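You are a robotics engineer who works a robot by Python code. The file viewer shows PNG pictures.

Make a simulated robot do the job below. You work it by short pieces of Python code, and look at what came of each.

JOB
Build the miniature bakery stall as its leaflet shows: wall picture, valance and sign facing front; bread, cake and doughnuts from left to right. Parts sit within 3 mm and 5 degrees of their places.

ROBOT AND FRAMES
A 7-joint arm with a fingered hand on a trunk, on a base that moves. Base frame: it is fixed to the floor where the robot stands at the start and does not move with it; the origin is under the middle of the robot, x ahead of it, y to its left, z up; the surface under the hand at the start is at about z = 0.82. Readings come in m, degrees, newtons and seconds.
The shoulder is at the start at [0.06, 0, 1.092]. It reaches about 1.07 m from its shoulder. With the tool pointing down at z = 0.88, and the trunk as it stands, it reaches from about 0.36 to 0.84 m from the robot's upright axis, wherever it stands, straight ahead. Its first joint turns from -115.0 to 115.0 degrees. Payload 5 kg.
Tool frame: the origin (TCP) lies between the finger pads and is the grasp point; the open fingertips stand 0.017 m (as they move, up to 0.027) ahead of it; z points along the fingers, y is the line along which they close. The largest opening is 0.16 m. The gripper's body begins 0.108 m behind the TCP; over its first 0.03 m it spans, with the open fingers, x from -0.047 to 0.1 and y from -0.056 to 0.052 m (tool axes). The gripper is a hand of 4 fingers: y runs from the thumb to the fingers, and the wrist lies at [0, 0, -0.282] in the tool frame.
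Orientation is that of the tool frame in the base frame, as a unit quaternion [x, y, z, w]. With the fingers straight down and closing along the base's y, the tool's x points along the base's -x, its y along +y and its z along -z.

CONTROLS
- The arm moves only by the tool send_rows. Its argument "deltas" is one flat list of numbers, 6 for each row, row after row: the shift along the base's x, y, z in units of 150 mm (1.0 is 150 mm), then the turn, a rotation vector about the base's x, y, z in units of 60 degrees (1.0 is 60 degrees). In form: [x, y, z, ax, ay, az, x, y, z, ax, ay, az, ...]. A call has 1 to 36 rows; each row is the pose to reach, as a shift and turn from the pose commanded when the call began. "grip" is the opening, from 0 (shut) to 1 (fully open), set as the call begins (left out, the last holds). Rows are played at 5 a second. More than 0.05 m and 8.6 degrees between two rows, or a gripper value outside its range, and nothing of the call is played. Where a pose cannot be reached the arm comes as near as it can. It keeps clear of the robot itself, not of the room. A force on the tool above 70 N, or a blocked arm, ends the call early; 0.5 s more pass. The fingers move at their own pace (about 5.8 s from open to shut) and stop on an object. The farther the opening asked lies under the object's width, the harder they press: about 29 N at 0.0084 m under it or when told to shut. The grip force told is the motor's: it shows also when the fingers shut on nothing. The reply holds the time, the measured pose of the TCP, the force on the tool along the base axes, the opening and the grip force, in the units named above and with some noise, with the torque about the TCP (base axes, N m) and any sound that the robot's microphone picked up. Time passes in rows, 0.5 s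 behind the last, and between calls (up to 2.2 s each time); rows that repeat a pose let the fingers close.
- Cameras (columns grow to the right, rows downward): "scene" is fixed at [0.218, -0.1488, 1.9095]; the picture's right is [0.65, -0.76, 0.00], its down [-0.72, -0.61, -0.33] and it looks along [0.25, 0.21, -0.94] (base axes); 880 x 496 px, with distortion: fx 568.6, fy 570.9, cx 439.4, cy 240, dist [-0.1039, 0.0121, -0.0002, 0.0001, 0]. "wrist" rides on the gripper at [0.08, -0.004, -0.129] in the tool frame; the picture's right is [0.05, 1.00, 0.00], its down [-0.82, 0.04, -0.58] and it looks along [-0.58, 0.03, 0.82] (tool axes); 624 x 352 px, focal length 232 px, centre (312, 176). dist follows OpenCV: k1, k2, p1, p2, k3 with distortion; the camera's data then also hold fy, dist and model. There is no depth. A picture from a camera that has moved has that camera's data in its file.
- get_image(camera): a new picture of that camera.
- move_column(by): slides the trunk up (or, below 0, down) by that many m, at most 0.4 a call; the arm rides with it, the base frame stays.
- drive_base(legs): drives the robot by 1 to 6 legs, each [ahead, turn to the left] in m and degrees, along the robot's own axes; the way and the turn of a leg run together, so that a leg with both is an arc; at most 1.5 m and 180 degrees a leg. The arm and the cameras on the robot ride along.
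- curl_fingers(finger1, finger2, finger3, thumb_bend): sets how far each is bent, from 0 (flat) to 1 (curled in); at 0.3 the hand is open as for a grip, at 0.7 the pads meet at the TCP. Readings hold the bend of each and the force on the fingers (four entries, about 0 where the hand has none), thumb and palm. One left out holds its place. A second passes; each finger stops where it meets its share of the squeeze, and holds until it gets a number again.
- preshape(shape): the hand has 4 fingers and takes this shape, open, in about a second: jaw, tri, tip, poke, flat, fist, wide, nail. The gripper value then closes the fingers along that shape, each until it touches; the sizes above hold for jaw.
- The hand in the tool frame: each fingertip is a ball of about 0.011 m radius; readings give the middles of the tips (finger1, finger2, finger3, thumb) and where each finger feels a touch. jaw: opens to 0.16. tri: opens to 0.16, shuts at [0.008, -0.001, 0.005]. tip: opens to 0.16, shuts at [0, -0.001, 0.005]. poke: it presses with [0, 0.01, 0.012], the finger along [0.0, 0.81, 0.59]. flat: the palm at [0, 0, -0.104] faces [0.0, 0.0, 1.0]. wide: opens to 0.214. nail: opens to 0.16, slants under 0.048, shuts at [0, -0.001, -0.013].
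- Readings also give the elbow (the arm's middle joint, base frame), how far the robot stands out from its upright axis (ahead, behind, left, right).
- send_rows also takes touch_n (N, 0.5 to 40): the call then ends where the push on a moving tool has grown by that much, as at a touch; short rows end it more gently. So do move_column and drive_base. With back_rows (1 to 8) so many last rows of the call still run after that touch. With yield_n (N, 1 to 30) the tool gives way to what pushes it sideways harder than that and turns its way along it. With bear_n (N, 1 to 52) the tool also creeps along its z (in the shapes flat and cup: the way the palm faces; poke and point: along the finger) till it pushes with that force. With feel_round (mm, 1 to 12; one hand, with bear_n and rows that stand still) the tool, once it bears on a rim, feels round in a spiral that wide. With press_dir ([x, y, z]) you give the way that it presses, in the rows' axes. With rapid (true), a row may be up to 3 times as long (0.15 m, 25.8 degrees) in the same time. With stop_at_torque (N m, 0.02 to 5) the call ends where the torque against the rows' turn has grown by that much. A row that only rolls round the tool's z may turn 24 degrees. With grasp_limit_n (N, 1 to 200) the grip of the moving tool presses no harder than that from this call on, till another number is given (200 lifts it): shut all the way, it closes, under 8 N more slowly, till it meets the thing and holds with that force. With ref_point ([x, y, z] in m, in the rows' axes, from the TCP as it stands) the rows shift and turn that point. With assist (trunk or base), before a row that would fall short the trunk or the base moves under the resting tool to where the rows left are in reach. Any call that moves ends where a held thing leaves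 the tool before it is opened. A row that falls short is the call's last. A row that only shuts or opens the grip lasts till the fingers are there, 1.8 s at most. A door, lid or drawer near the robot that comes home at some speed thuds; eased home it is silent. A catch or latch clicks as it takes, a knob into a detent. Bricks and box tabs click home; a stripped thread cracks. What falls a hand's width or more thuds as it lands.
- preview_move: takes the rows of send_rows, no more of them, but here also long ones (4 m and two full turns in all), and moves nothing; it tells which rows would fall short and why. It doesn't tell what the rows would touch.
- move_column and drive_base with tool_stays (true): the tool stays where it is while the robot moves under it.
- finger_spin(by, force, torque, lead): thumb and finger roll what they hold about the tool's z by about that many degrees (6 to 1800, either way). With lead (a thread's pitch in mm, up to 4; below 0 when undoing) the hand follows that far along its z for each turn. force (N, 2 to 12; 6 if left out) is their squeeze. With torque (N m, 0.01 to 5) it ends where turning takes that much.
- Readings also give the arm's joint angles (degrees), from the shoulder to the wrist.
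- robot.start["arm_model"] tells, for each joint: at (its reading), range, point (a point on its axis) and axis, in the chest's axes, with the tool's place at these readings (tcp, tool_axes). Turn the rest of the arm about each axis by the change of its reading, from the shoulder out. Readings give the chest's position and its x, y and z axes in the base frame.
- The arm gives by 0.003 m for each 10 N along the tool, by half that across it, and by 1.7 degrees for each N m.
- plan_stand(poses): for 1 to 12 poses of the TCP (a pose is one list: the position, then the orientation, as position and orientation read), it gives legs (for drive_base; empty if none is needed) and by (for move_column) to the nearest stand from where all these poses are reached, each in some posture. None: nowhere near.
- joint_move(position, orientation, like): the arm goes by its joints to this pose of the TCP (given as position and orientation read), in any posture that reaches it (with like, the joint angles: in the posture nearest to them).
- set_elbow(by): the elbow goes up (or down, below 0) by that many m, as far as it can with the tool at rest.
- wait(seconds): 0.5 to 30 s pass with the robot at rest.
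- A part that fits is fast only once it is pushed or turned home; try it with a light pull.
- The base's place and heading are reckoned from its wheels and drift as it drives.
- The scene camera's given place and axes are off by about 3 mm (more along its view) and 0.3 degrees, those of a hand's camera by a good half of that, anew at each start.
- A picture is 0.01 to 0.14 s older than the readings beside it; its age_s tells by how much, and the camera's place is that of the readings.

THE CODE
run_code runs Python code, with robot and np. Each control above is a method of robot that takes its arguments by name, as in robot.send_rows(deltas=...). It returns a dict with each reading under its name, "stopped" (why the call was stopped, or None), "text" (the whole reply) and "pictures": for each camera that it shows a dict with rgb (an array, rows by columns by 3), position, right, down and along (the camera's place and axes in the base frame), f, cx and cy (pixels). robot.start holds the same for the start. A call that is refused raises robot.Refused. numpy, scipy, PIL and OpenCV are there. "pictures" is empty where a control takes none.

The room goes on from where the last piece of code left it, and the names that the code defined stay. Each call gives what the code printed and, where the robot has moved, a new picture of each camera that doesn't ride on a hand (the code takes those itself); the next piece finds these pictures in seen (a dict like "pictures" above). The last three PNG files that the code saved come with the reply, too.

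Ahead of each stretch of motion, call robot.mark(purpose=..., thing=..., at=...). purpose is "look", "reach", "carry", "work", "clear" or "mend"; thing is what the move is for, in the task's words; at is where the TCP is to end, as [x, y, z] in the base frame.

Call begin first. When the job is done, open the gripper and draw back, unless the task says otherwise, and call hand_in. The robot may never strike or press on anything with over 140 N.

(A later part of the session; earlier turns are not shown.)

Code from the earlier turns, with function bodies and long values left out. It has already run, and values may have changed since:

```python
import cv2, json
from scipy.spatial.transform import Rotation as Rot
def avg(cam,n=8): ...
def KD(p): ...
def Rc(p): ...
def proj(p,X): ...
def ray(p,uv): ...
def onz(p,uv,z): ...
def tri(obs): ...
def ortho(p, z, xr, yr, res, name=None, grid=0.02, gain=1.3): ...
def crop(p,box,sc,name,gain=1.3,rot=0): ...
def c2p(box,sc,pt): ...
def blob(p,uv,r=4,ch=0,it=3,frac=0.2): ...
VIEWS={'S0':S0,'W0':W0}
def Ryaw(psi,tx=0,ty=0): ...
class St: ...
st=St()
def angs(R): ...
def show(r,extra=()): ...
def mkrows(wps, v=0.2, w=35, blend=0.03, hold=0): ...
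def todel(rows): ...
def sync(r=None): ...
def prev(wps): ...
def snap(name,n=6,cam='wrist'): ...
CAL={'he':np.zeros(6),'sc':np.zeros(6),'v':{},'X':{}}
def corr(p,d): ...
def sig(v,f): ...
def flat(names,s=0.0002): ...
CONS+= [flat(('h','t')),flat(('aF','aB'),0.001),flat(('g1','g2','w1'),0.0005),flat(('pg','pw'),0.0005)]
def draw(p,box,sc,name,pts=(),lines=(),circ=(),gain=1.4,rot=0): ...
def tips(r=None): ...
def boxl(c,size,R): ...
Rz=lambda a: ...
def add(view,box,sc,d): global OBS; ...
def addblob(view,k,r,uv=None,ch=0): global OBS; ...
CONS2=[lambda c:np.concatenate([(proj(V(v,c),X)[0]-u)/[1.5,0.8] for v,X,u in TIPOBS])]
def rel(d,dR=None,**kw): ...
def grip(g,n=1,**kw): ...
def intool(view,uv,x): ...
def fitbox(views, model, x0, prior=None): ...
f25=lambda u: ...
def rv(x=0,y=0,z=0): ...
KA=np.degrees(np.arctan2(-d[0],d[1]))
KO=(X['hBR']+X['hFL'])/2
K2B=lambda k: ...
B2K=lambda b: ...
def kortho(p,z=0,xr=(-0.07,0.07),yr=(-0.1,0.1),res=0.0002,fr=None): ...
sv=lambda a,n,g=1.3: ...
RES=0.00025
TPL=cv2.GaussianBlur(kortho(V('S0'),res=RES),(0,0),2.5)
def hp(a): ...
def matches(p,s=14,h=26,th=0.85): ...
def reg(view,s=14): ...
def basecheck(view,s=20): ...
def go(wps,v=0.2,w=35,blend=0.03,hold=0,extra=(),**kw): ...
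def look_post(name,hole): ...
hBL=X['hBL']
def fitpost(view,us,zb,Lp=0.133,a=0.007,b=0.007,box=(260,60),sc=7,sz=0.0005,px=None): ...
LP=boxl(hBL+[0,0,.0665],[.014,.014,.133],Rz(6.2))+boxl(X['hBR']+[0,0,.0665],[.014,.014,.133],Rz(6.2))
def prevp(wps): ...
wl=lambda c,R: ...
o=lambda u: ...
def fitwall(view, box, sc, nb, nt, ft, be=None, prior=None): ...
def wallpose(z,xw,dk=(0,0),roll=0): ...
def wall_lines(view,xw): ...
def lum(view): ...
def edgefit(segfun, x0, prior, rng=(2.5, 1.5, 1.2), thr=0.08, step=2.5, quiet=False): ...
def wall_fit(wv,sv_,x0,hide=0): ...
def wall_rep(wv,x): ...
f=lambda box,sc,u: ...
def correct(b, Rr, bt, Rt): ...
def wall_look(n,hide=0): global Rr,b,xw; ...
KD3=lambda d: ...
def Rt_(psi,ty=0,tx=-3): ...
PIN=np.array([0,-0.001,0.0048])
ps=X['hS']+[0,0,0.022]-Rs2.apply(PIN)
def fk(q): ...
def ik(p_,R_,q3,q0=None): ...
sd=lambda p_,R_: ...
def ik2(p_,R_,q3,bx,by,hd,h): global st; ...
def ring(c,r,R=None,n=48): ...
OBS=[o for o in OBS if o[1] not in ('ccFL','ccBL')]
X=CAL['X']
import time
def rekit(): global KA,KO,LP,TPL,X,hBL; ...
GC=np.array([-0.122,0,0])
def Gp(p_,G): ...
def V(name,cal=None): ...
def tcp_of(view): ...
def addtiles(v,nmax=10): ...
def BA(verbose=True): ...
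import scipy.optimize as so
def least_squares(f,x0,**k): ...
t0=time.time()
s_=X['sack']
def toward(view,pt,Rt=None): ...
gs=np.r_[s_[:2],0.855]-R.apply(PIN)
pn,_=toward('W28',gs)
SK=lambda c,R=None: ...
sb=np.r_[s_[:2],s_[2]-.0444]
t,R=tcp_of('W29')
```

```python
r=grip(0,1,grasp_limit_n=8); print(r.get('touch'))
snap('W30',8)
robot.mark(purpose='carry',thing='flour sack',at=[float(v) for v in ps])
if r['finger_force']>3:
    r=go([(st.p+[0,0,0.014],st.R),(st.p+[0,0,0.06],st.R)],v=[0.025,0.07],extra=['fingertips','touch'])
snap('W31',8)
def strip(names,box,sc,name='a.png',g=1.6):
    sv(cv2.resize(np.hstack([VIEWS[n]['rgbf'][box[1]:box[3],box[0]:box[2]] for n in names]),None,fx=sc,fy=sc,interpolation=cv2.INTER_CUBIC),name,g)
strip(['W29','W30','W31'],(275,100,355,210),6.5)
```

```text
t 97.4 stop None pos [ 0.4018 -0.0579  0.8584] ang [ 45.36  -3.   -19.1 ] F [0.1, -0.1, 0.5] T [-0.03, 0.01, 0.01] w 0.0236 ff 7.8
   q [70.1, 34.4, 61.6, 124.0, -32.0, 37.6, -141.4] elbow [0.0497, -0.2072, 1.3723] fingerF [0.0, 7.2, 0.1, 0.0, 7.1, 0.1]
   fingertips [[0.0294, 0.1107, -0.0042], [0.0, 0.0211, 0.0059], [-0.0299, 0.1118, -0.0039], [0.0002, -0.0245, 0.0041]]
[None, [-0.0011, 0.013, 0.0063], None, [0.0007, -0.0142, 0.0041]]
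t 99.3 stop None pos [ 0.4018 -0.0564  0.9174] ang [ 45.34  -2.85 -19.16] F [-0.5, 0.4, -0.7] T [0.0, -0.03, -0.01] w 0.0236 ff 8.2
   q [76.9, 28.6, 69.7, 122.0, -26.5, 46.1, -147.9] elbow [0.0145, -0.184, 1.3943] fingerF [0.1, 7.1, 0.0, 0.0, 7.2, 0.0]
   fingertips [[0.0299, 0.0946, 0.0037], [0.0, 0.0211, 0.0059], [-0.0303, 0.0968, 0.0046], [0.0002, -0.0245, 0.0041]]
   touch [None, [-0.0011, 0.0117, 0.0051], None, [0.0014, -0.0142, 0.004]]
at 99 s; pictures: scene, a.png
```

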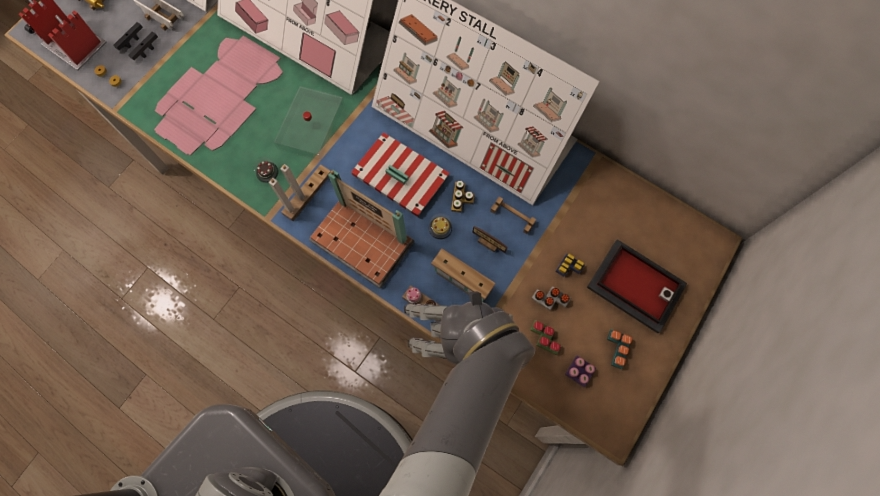

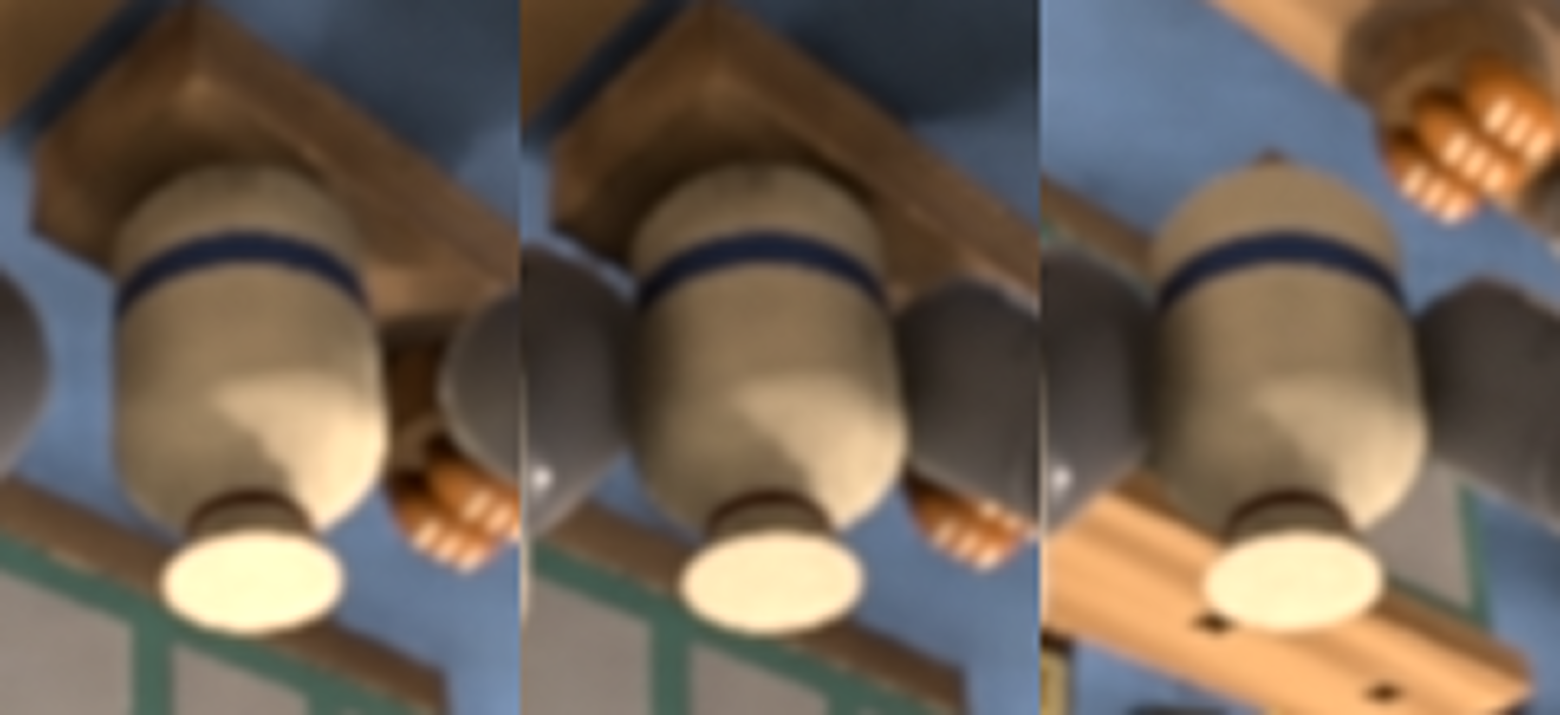

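```python
FT=np.array([[.124,-.014,.107,-.032,.079,-.063],[.095,.004,.0916,-.019,.0746,-.059],[.062,.013,.069,-.012,.067,-.056],[.031,.0056,.049,-.012,.061,-.053],[.013,.0065,.033,-.012,.050,-.049],[.005,.0065,.026,-.012,.046,-.048]])[::-1]
def hand(y1,y2,y3,yt):
    S=[]
    def chain(pts,rs,nm):
        for i in range(3):
            for t in np.linspace(0,1,10): S.append((np.array(pts[i])*(1-t)+np.array(pts[i+1])*t,rs[i]*(1-t)+rs[i+1]*t,nm))
    for x,y,nm in ((.03,y1,'f1'),(0,y2,'f2'),(-.03,y3,'f3')):
        q=[np.interp(y,FT[:,0],FT[:,j]) for j in range(6)]
        chain([(x,q[0],q[1]),(x,q[2],q[3]),(x,q[4],q[5]),(x,.024,-.145)],[.0105,.014,.016,.016],nm)
    d=-yt-.0184
    chain([(0,yt,.004),(0,-.030-.85*d,-.020),(0,-.055-.53*d,-.052-.25*d),(0,-.027,-.145)],[.012,.017,.021,.02],'th')
    for x in np.linspace(-.038,.038,7):
        for y in np.linspace(-.045,.042,8):
            for z in (-.117,-.14): S.append((np.array([x,y,z]),.012,'palm'))
    S.append((np.array([.082,-.004,-.135]),.022,'cam'))
    return np.array([s[0] for s in S]),np.array([s[1] for s in S]),[s[2] for s in S]
BOX={'wall':((.0422,0,.0595),(.004,.138,.119)),'pBL':((.0422,.072,.0705),(.014,.014,.141)),'pBR':((.0422,-.072,.0705),(.014,.014,.141)),'floor':((0,0,-.01),(.114,.174,.02)),
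     'w1':((.0032,.160,.0625),(.013,.013,.141)),'w2':((-.031,.160,.0625),(.013,.013,.141)),'counter':((.0434,-.2158,.01),(.037,.123,.06)),
     'bread':((-.0368,-.2355,0),(.027,.027,.023)),'dn':((-.0368,-.1955,0),(.027,.027,.023)),'cake':((-.0368,-.1555,0),(.027,.027,.023)),'table':((.2,0,-.07),(.544,2,.1))}
def clear(p_,R_,h,boxes=None,n=3):
    Q=B2K(np.array(p_)+R_.apply(h[0])); out=[]
    for k,(c,s) in (boxes or BOX).items():
        d=np.linalg.norm(np.maximum(np.abs(Q-c)-np.array(s)/2,0),axis=1)-h[1]; i=d.argmin(); out.append((round(float(d[i])*1e3,1),k,h[2][i]))
    return sorted(out)[:n]
def clearpath(wps,h,**k):
    out={}
    for p_,R_ in mkrows(wps,v=0.05,w=15):
        for d,a,b_ in clear(p_,R_,h,**k): out[(a,b_)]=min(out.get((a,b_),999),d)
    return sorted((d,k) for k,d in out.items())[:4]
t30,R30=tcp_of('W29'); sk_t=R30.inv().apply(sb-t30); sk_R=R30.inv()
hh=hand(.096,.021,.097,-.0245)
for dpsi in (-38,-33,-28):
    R2=Rz(dpsi)*st.R; p2=X['hS']-(Rz(dpsi)*R30).apply(sk_t); print(angs(R2),clear(p2,R2,hh),clear(p2,R2,hand(.096,.033,.097,-.036)),clear(p2,R2,hand(.125,.033,.125,-.036)))
```

```text
[  7.1789  -2.8103 -19.0203] [(6.6, 'floor', 'th'), (6.8, 'pBL', 'f3'), (13.0, 'wall', 'th')] [(6.0, 'floor', 'th'), (6.8, 'pBL', 'f3'), (12.8, 'wall', 'th')] [(-8.1, 'w2', 'f1'), (6.0, 'floor', 'th'), (8.4, 'w1', 'f1')]
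[ 12.1789  -2.8103 -19.0203] [(6.6, 'floor', 'th'), (10.9, 'wall', 'th'), (11.5, 'pBL', 'f3')] [(6.0, 'floor', 'th'), (9.7, 'wall', 'th'), (11.5, 'pBL', 'f3')] [(-6.4, 'w2', 'f1'), (2.0, 'w1', 'f3'), (6.0, 'floor', 'th')]
[ 17.1789  -2.8103 -19.0203] [(6.6, 'floor', 'th'), (8.8, 'wall', 'th'), (16.1, 'pBL', 'f3')] [(6.0, 'floor', 'th'), (6.6, 'wall', 'th'), (15.9, 'pBL', 'f2')] [(-7.9, 'w1', 'f3'), (-0.3, 'w2', 'f1'), (6.0, 'floor', 'th')]
at 99 s; pictures: none, as the robot has not moved
```

```python
Ginv=lambda p_:2*np.array(p_)-Gp(np.array(p_),CAL['G'])
R2=Rz(-33)*st.R; p2=Ginv(X['hS']-(Rz(-33)*R30).apply(sk_t))
wps=[(p2+KD3([-0.045,-0.06,0.045]),R2),(p2+KD3([-0.006,0,0.032]),R2),(p2+[0,0,0.024],R2),(p2+[0,0,0.0145],R2)]
print(clearpath(wps,hh)); t=robot.preview_move(deltas=todel(wps))['text']; print(t)
if t.startswith('every'):
    r=go(wps,v=[0.14,0.07,0.03,0.02],extra=['touch'])
    snap('W32',10); reg('W32'); snap('S32',8,'scene')
    t,R=tcp_of('W32'); sc_=t+R.apply(sk_t); print('sack base kit mm',B2K(sc_)*1e3,'axis',(R*sk_R).apply([0,0,1]))
    draw(V('W32'),(265,80,365,210),9,'a.png',lines=SK(sc_,R*sk_R),pts=[X['hS']],gain=1.7)
    draw(V('S32'),(310,180,400,260),9,'b.png',lines=SK(sc_,R*sk_R),gain=1.7); strip(['W29','W32'],(275,100,355,210),8,'c.png')
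```

```text
[(12.1, ('wall', 'th')), (12.9, ('pBL', 'f3')), (18.1, ('w1', 'f3')), (32.9, ('wall', 'f3'))]
every row is in reach
fingertips at the last pose, as now bent (base frame): [[0.374, 0.338, 0.874], [0.418, 0.272, 0.878], [0.429, 0.351, 0.893], [0.427, 0.228, 0.878]]
t 103.8 stop None pos [0.4199 0.2504 0.8824] ang [ 12.23  -2.67 -19.4 ] F [0.3, 0.7, -0.3] T [0.01, -0.04, 0.02] w 0.0236 ff 8.4
   q [4.4, 22.9, 38.2, 119.9, -47.4, 31.7, -47.6] elbow [0.1163, 0.0109, 1.4087] fingerF [0.0, 7.1, 0.1, 0.1, 7.1, 0.1]
   touch [None, [-0.0009, 0.0129, 0.0059], None, [0.0015, -0.0136, 0.0038]]
reg W32 24 shift mm [ 0.05 -0.09  0.  ] corr [ 0.  -0.   0.2  0.7  0.3 -0.5] rms 0.31
sack base kit mm [13.163  28.9691 14.1648] axis [-0.0053  0.0069  1.    ]
at 104 s; pictures: scene, a.png, b.png, c.png
```

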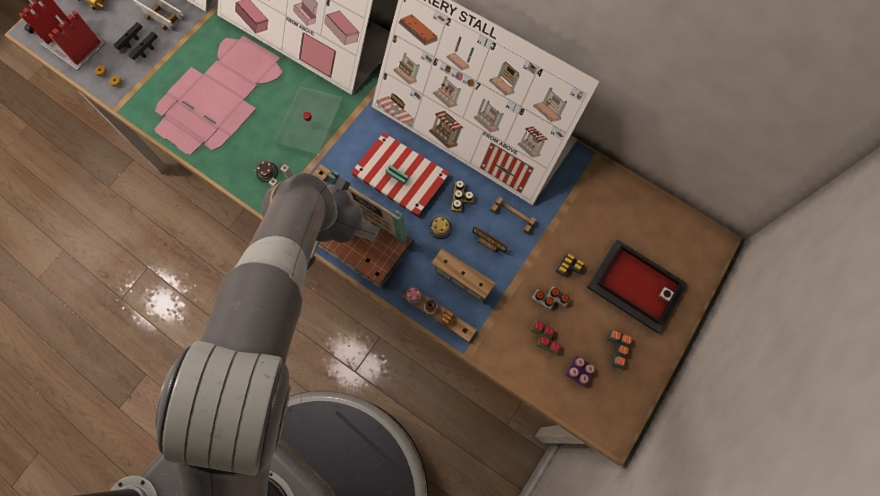

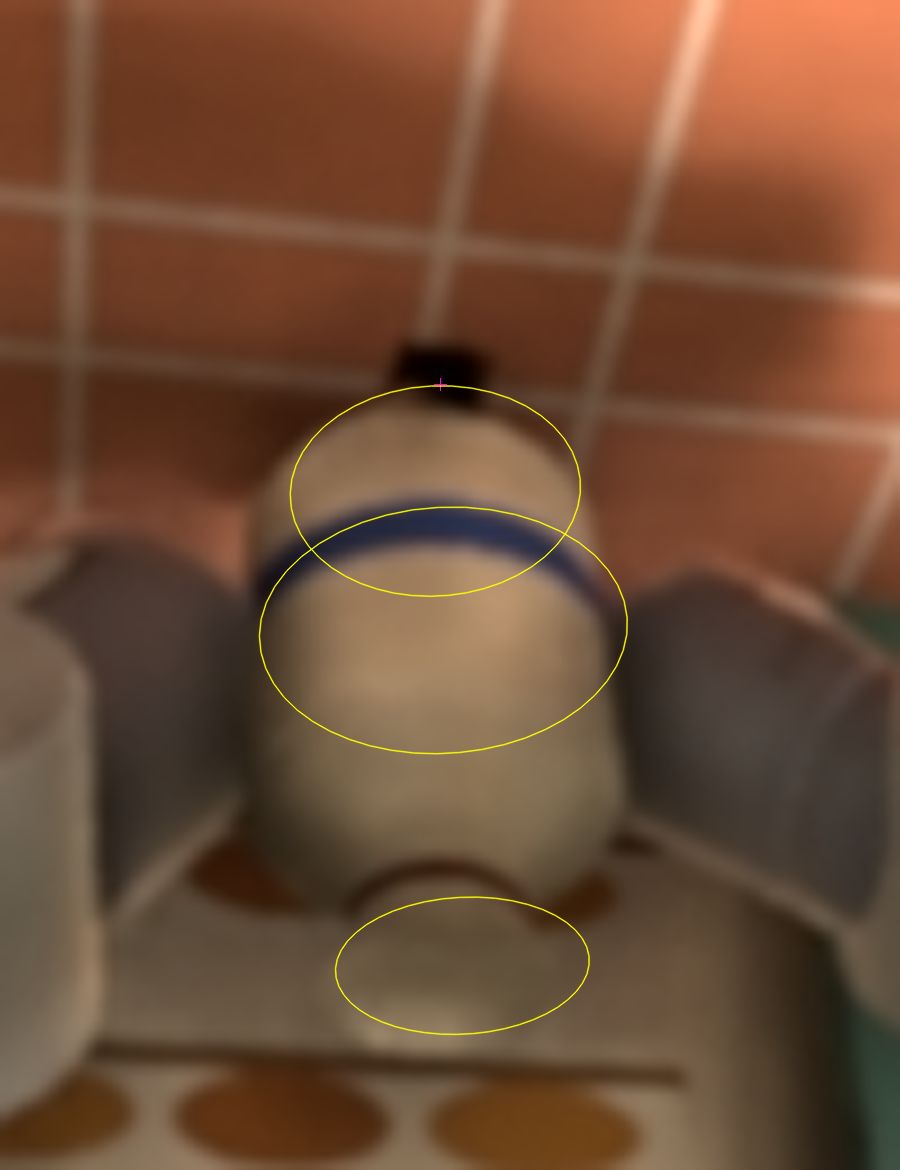

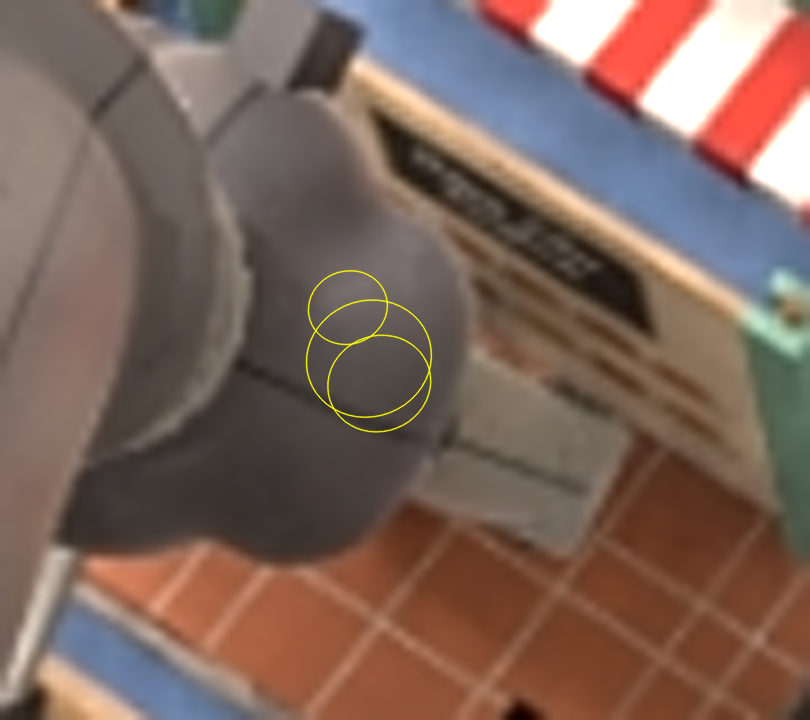

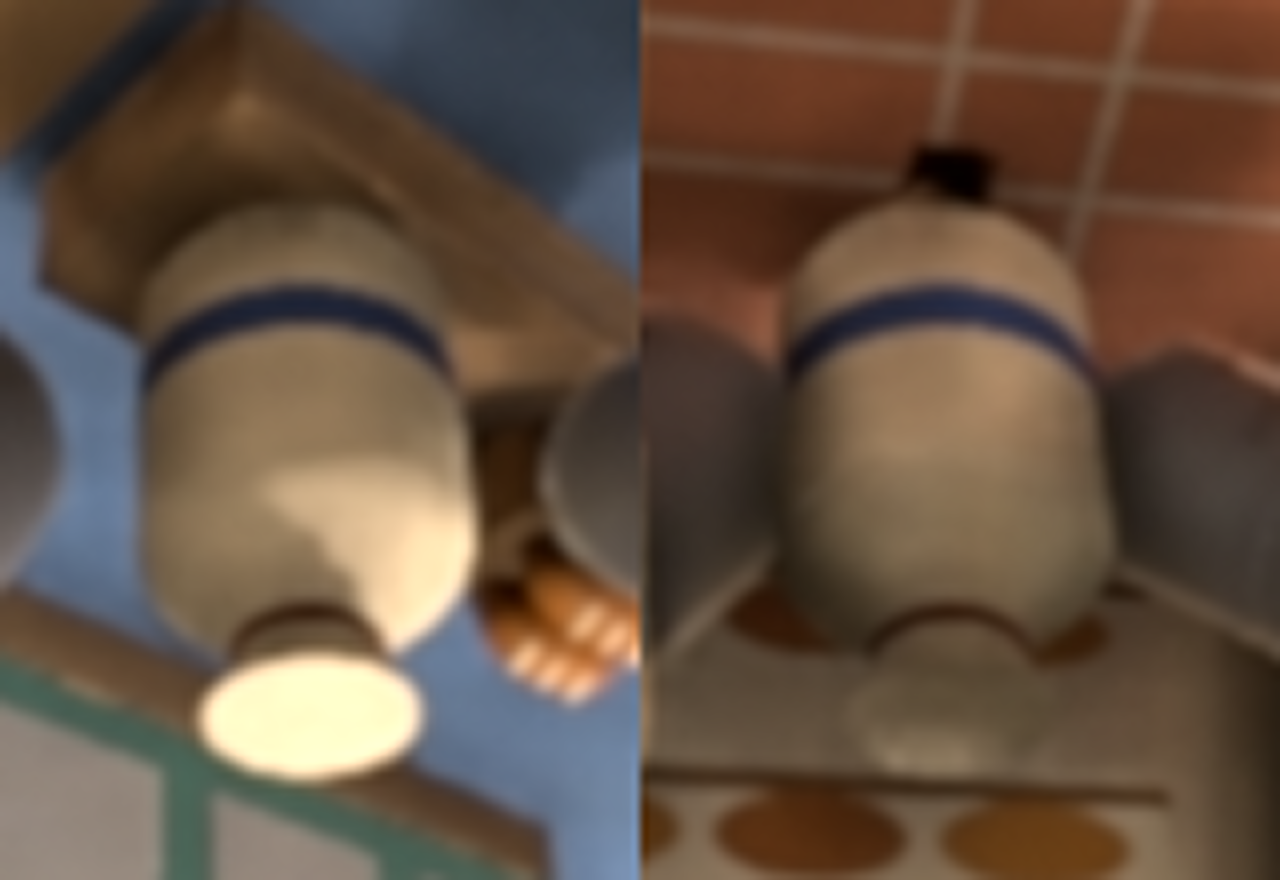

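```python
def Rcam(p):
    U,_,Vt=np.linalg.svd(Rc(p).T); return Rot.from_matrix(U@Vt)
ms=[(Rcam(p).inv().apply(p['tcp']-p['position']),(Rcam(p).inv()*Rot.from_quat(p['quat'])).as_quat()) for n,p in VIEWS.items() if n[0]=='W' and 'tcp' in p]
MT=np.mean([m[0] for m in ms],0); MR=Rot.from_quat([m[1] for m in ms]).mean(); print(MT,np.std([m[0] for m in ms],0))
def tcp_of(view):
    p=V(view); he=CAL['he']; Rn_=Rcam(p)*Rot.from_rotvec(he[3:]).inv(); pn_=p['position']-Rn_.apply(he[:3])
    return pn_+Rn_.apply(MT),Rn_*MR
t30,R30=tcp_of('W29'); sk_t=R30.inv().apply(sb-t30); sk_R=R30.inv()
addblob('S32','hole_sack',4,proj(V('S32'),sb)[0]); print('tray hole',onz(V('S32'),OBS[-1][2],0.8345),sb)
t,R=tcp_of('W32'); sc_=t+R.apply(sk_t); print('sack base kit mm',B2K(sc_)*1e3,'axis',(R*sk_R).apply([0,0,1]))
print('peg tip seen',[B2K(onz(V('W32'),c2p((265,80),9,(420,395)),z))*1e3 for z in (sc_[2]-.009,sc_[2]-.011)])
draw(V('W32'),(265,80,365,210),9,'a.png',lines=SK(sc_,R*sk_R)+[ring(sc_-[0,0,.009],.003)],pts=[X['hS']],gain=1.9)
```

```text
[ 0.     -0.0084  0.1515] [0.0012 0.001  0.0008]
S32 hole_sack [464.5  329.92] off [ 0.01 -0.42]
tray hole [[ 0.4042 -0.0578  0.8345]] [ 0.4036 -0.0583  0.8345]
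sack base kit mm [13.973  28.0352 14.77  ] axis [-0.0053  0.0052  1.    ]
peg tip seen [array([[10.3289, 27.5701,  5.77  ]]), array([[12.1084, 27.9008,  3.77  ]])]
at 104 s; pictures: a.png
```

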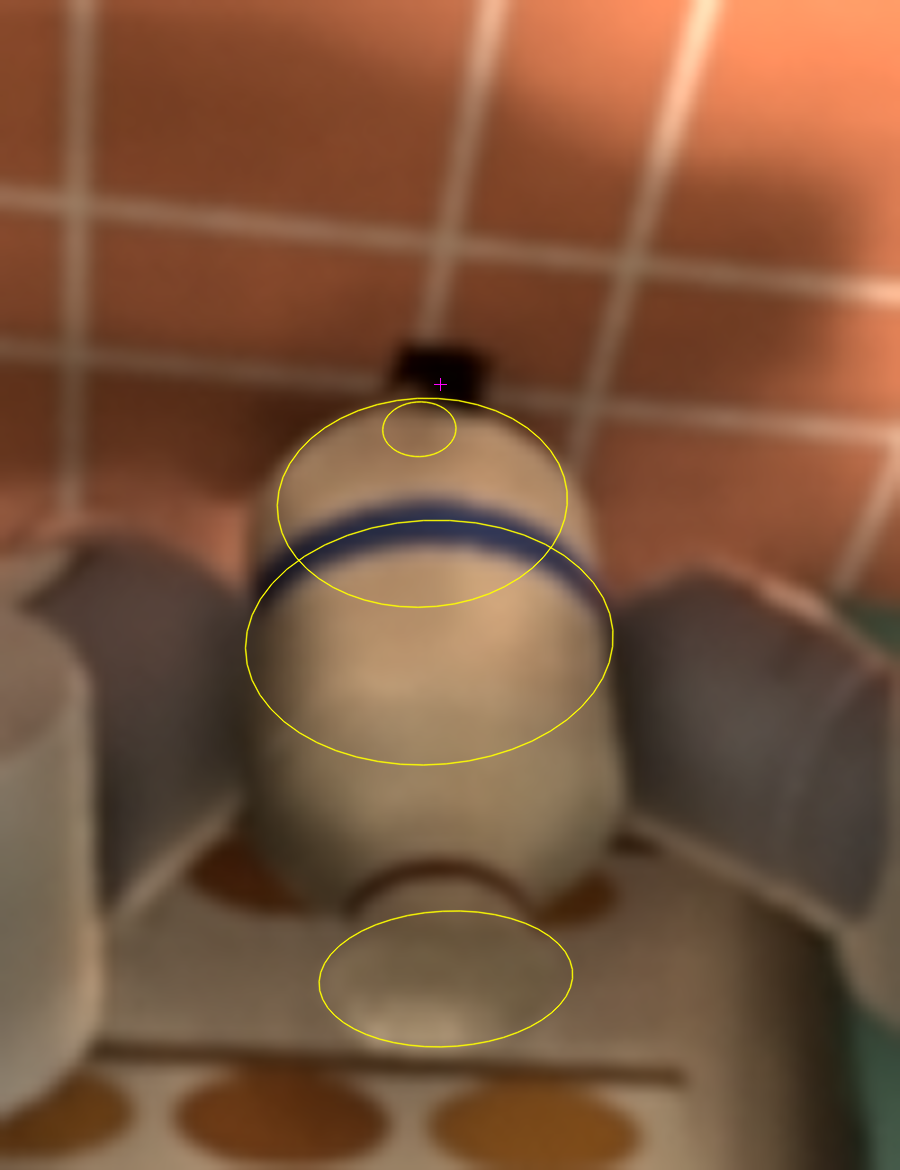

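```python
e=X['hS']-sc_; q=st.p+[e[0],e[1],-0.0025]
r=go([(q,st.R),(q-[0,0,0.015],st.R)],v=[0.006,0.01],touch_n=2.5)
snap('W33',8); reg('W33')
t,R=tcp_of('W33'); sc_=t+R.apply(sk_t); print('sack base kit mm',B2K(sc_)*1e3,'axis',(R*sk_R).apply([0,0,1]))
draw(V('W33'),(265,80,365,210),9,'a.png',lines=SK(X['hS']),gain=1.9); strip(['W32','W33'],(275,100,355,210),8,'c.png')
```

```text
t 105.8 stop stopped in row 8: the force on the tool changed by as much as was asked; the commanded pose now lies on the row's line, as far along as the tool got pos [0.4204 0.2528 0.8752] ang [ 12.23  -2.67 -19.4 ] F [-0.1, 0.8, 0.2] T [0.02, -0.01, -0.01] w 0.0235 ff 8.2
   q [3.2, 23.6, 37.2, 119.8, -48.5, 31.1, -46.1] elbow [0.1205, 0.0132, 1.4069] fingerF [0.0, 7.7, 0.0, 0.0, 7.8, 0.1]
reg W33 23 shift mm [-1.32  0.36  0.  ] corr [-0.3  0.7  0.6 -0.7 -0.8 -0.6] rms 0.25
sack base kit mm [14.5293 30.6567  8.3566] axis [-0.004   0.0055  1.    ]
at 106 s; pictures: scene, a.png, c.png
```

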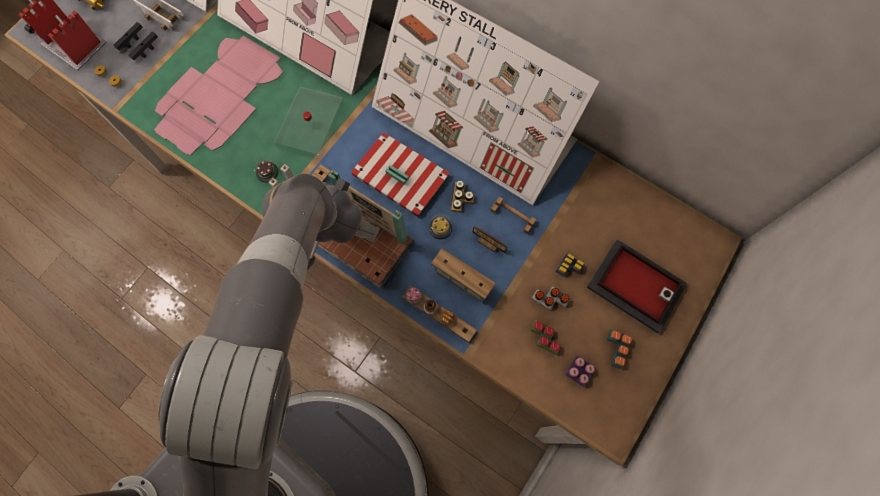

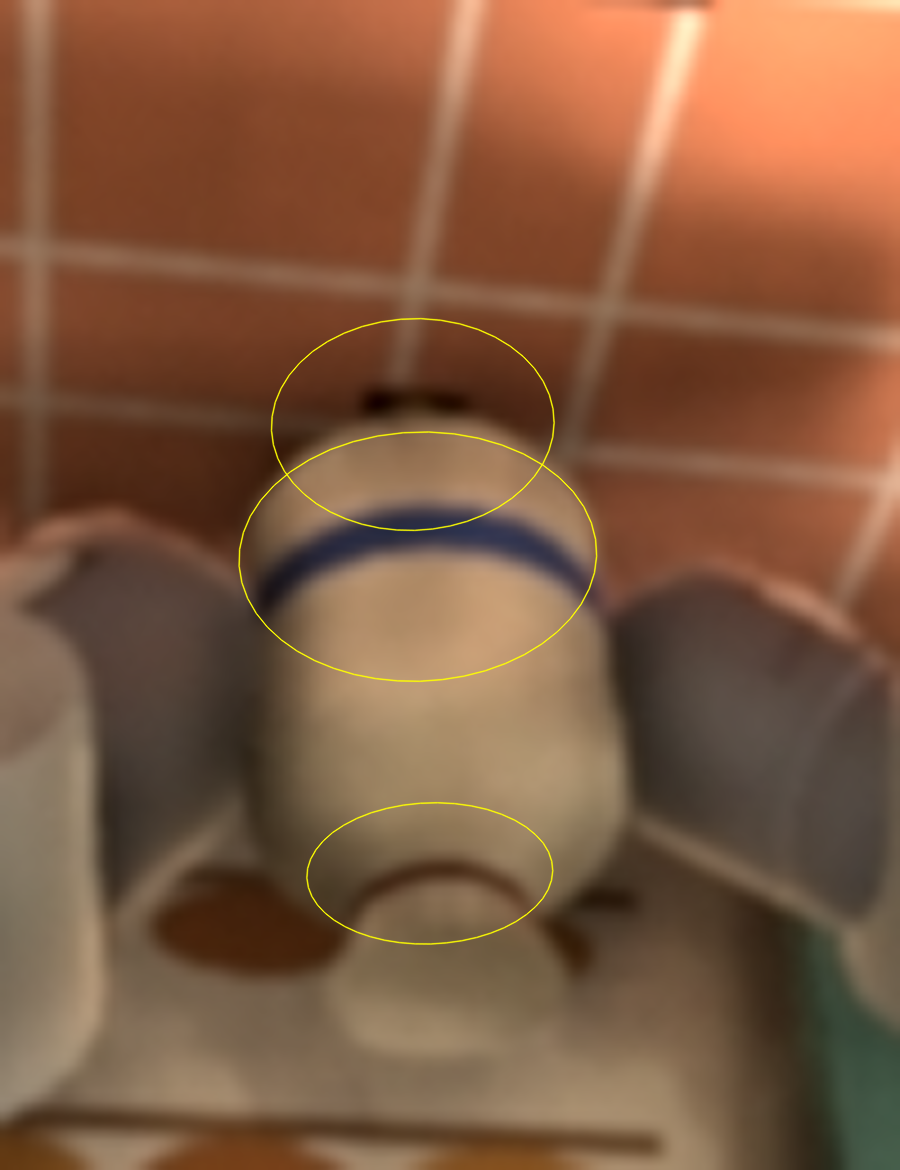

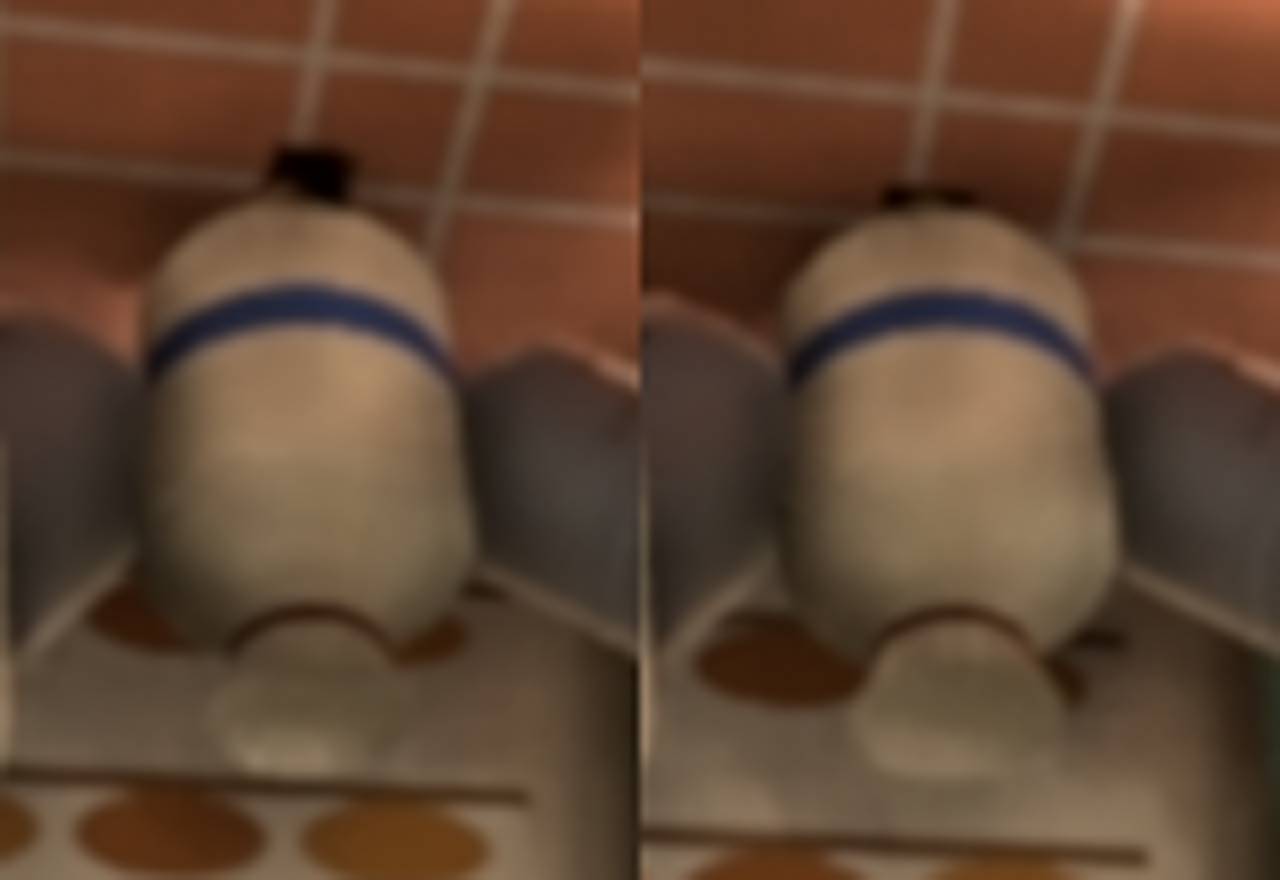

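```python
q=st.p+KD3([0.0006,-0.0005,-0.0005])
r=go([(q,st.R),(q-[0,0,0.011],st.R)],v=[0.005,0.008],touch_n=3)
snap('W34',8); reg('W34')
t,R=tcp_of('W34'); sc_=t+R.apply(sk_t); print('sack base kit mm',B2K(sc_)*1e3,'axis',(R*sk_R).apply([0,0,1]))
draw(V('W34'),(265,80,365,210),9,'a.png',lines=SK(X['hS']),gain=1.9); strip(['W33','W34'],(275,100,355,210),8,'c.png')
```

```text
t 107.2 stop stopped in row 4: the force on the tool changed by as much as was asked; the commanded pose now lies on the row's line, as far along as the tool got pos [0.4215 0.2525 0.8752] ang [ 12.23  -2.67 -19.4 ] F [0.2, 0.3, 1.5] T [0.01, 0.0, 0.0] w 0.0236 ff 7.9
   q [3.2, 23.7, 37.0, 119.8, -48.5, 31.0, -46.1] elbow [0.1193, 0.0138, 1.4035] fingerF [0.0, 7.9, 0.0, 0.1, 8.1, 0.1]
reg W34 23 shift mm [-0.62  0.48  0.  ] corr [-0.5  0.2  0.7  0.1 -0.6 -0.6] rms 0.27
sack base kit mm [15.0839 30.2684  7.7073] axis [-0.0055  0.0054  1.    ]
at 107 s; pictures: scene, a.png, c.png
```

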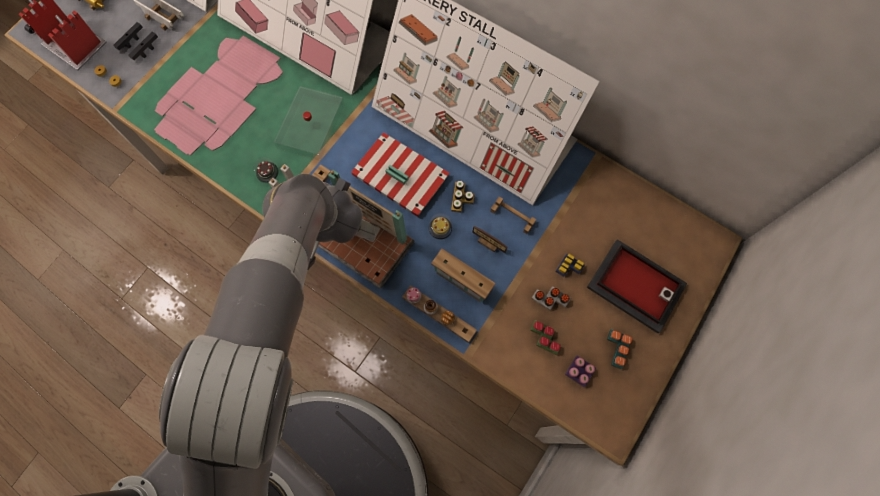

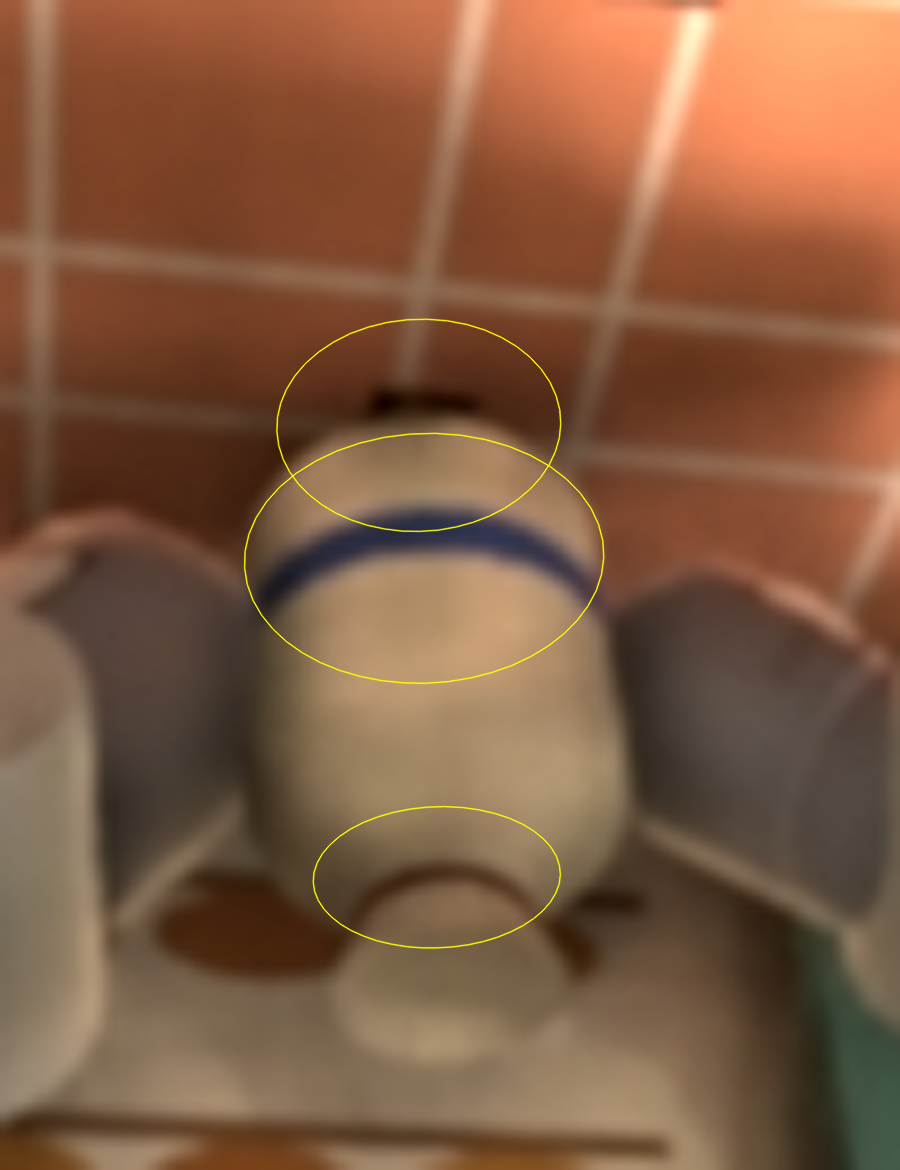

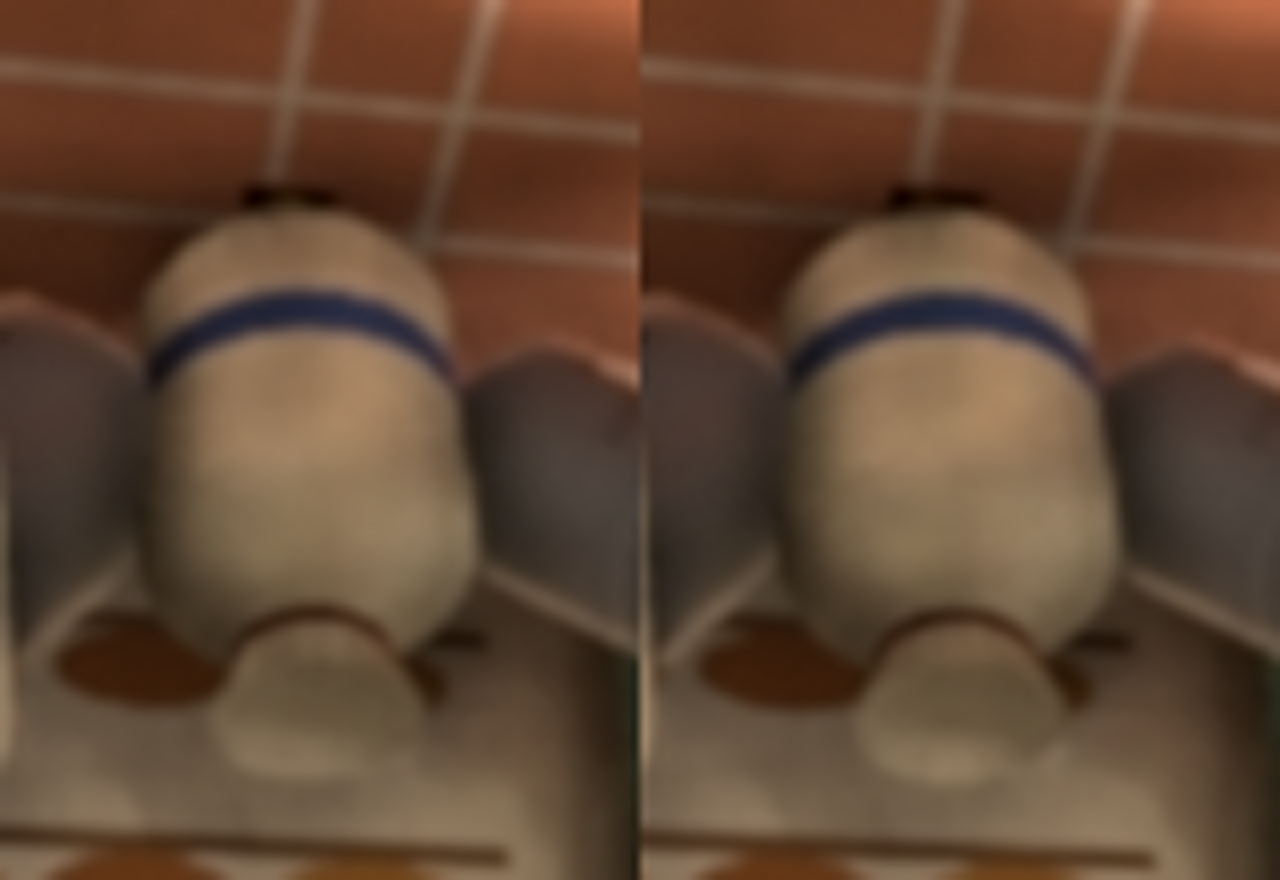

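```python
snap('W34',30); reg('W34')
strip(['W31','W32','W34'],(298,112,324,134),20,'a.png',2.6)
```

```text
reg W34 23 shift mm [-0.62  0.48  0.  ] corr [-0.5  0.2  0.7  0.1 -0.7 -0.6] rms 0.26
at 107 s; pictures: a.png
```

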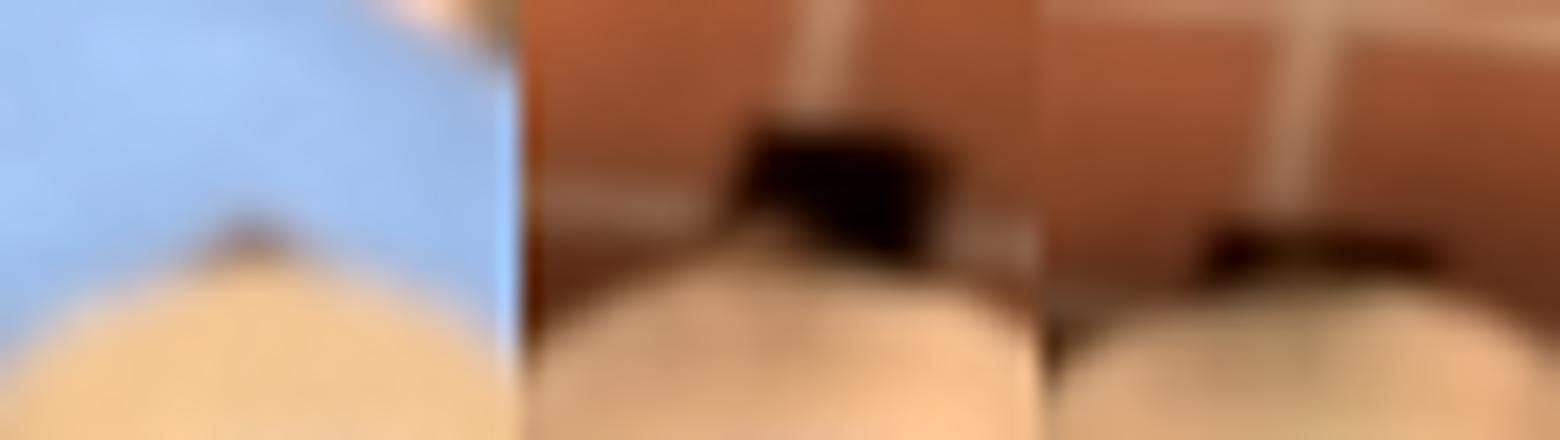

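```python
for dpsi in (28,30,33):
    for tl in (0,2,3):
        Rn=Rot.from_rotvec(KD3([0,-np.radians(tl),0]))*Rz(dpsi)*R; pn=X['hS']-Rn.apply(sk_t)
        print(dpsi,tl,clear(pn,Rn,hh,n=2),clear(pn+[0,0,.014],Rn,hh,n=3))
print(np.degrees((R*sk_R).as_rotvec()))
addblob('W31','hole_sack',9,proj(V('W31'),sb)[0]); print(tri([(V(v),u) for v,f_,u in OBS if f_=='hole_sack']))
sv(np.hstack([kortho(V(v),z=-0.01,xr=(-.06,-.015),yr=(-.3,-.25),res=.0001) for v in ('W31','S32')]),'a.png',2)
```

```text
28 0 [(-13.2, 'wall', 'th'), (6.4, 'floor', 'th')] [(-13.2, 'wall', 'th'), (13.3, 'pBR', 'th'), (18.5, 'w2', 'f3')]
28 2 [(-10.7, 'wall', 'th'), (5.0, 'floor', 'f1')] [(-10.7, 'wall', 'th'), (13.6, 'pBR', 'th'), (17.3, 'floor', 'f1')]
28 3 [(-9.4, 'wall', 'th'), (4.1, 'floor', 'f1')] [(-9.4, 'wall', 'th'), (13.8, 'pBR', 'th'), (16.1, 'floor', 'f1')]
30 0 [(-15.3, 'wall', 'th'), (6.4, 'floor', 'th')] [(-15.3, 'wall', 'th'), (13.9, 'pBR', 'th'), (19.0, 'w2', 'f3')]
30 2 [(-12.8, 'wall', 'th'), (5.2, 'floor', 'f1')] [(-12.8, 'wall', 'th'), (14.0, 'pBR', 'th'), (17.3, 'floor', 'f1')]
30 3 [(-11.5, 'wall', 'th'), (4.3, 'floor', 'f1')] [(-11.5, 'wall', 'th'), (14.1, 'pBR', 'th'), (16.1, 'floor', 'f1')]
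33 0 [(-18.4, 'wall', 'th'), (6.4, 'floor', 'th')] [(-18.4, 'wall', 'th'), (15.0, 'pBR', 'th'), (20.4, 'floor', 'th')]
33 2 [(-15.9, 'wall', 'th'), (6.7, 'floor', 'f1')] [(-15.9, 'wall', 'th'), (15.0, 'pBR', 'th'), (18.2, 'floor', 'f1')]
33 3 [(-14.6, 'wall', 'th'), (5.9, 'floor', 'f1')] [(-14.6, 'wall', 'th'), (15.0, 'pBR', 'th'), (16.9, 'floor', 'f1')]
[ -0.2108  -0.3945 -33.1346]
W31 hole_sack [307.58  86.15] off [0.51 2.41]
(array([ 0.4035, -0.058 ,  0.8378]), [array([-0.1,  0. ]), array([-0.2,  0. ])])
at 107 s; pictures: a.png
```

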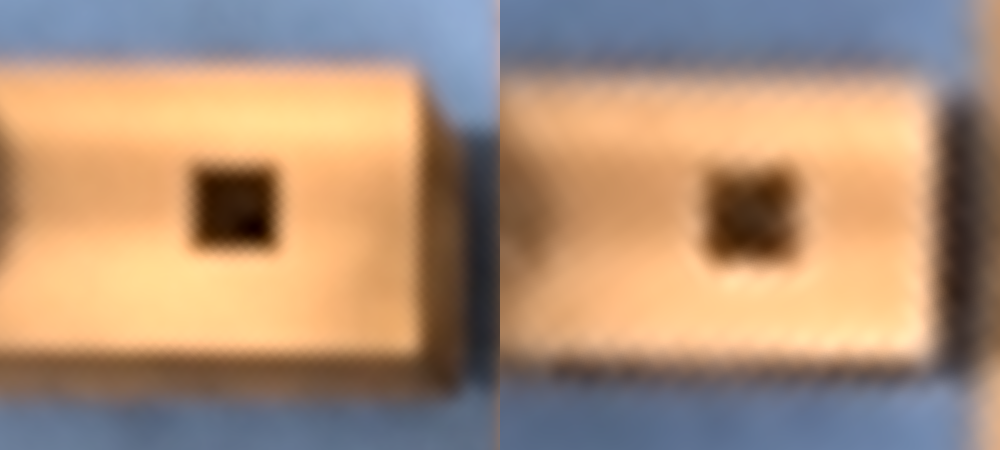

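```python
sb=np.r_[s_[:2],0.8364]; sk_t=R30.inv().apply(sb+[0,0,0.0007]-t30)
SK=lambda c,R=None:[ring(np.array(c)+(Rot.identity() if R is None else R).apply([0,0,z]),r,R) for z,r in [(0,.0128),(.0125,.0138),(.0425,.0085)]]
t,R=tcp_of('W34'); sc_=t+R.apply(sk_t)
pn,Rn=correct(sc_,R*sk_R,X['hCR']+[0,0,0.0145],Rot.identity())
robot.mark(purpose='mend',thing='flour sack',at=[float(v) for v in pn-[0,0,.0145]])
wps=[(st.p+[0,0,0.008],st.R),(st.p+KD3([-0.025,-0.015,0.014]),Rz(6)*st.R),(pn+[0,0,0.009],Rn),(pn,Rn)]
print(clearpath(wps,hh))
r=go(wps,v=[0.03,0.05,0.05,0.02],w=25)
def sack_look(n,h):
    global sc_,t,R
    v='W%d'%n; snap(v,10); reg(v); t,R=tcp_of(v); sc_=t+R.apply(sk_t); print('sack base - hole mm',(B2K(sc_)-B2K(h))*1e3,'rot',np.degrees((R*sk_R).as_rotvec()))
    draw(V(v),(265,80,365,210),9,'a.png',lines=SK(sc_,R*sk_R),pts=[h],gain=1.8)
sack_look(35,X['hCR'])
```

```text
[(11.7, ('wall', 'th')), (13.3, ('pBL', 'f3')), (16.2, ('floor', 'th')), (17.4, ('w1', 'f3'))]
t 110.6 stop None pos [0.3819 0.1752 0.8802] ang [ 45.08  -2.92 -18.8 ] F [0.6, -0.2, -0.7] T [0.04, -0.05, -0.01] w 0.0236 ff 8.3
   q [41.5, 26.6, 63.8, 128.0, -36.3, 30.5, -101.7] elbow [0.1017, -0.0979, 1.4043] fingerF [0.1, 7.0, 0.0, 0.0, 7.1, 0.0]
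reg W35 8 shift mm [-0.5   0.49  0.  ] corr [-0.5  0.2 -0.1  0.8  0.1 -2.2] rms 0.17
sack base - hole mm [-1.8555 -0.5735 14.366 ] rot [-0.2377  0.2167 -0.2877]
at 111 s; pictures: scene, a.png
```

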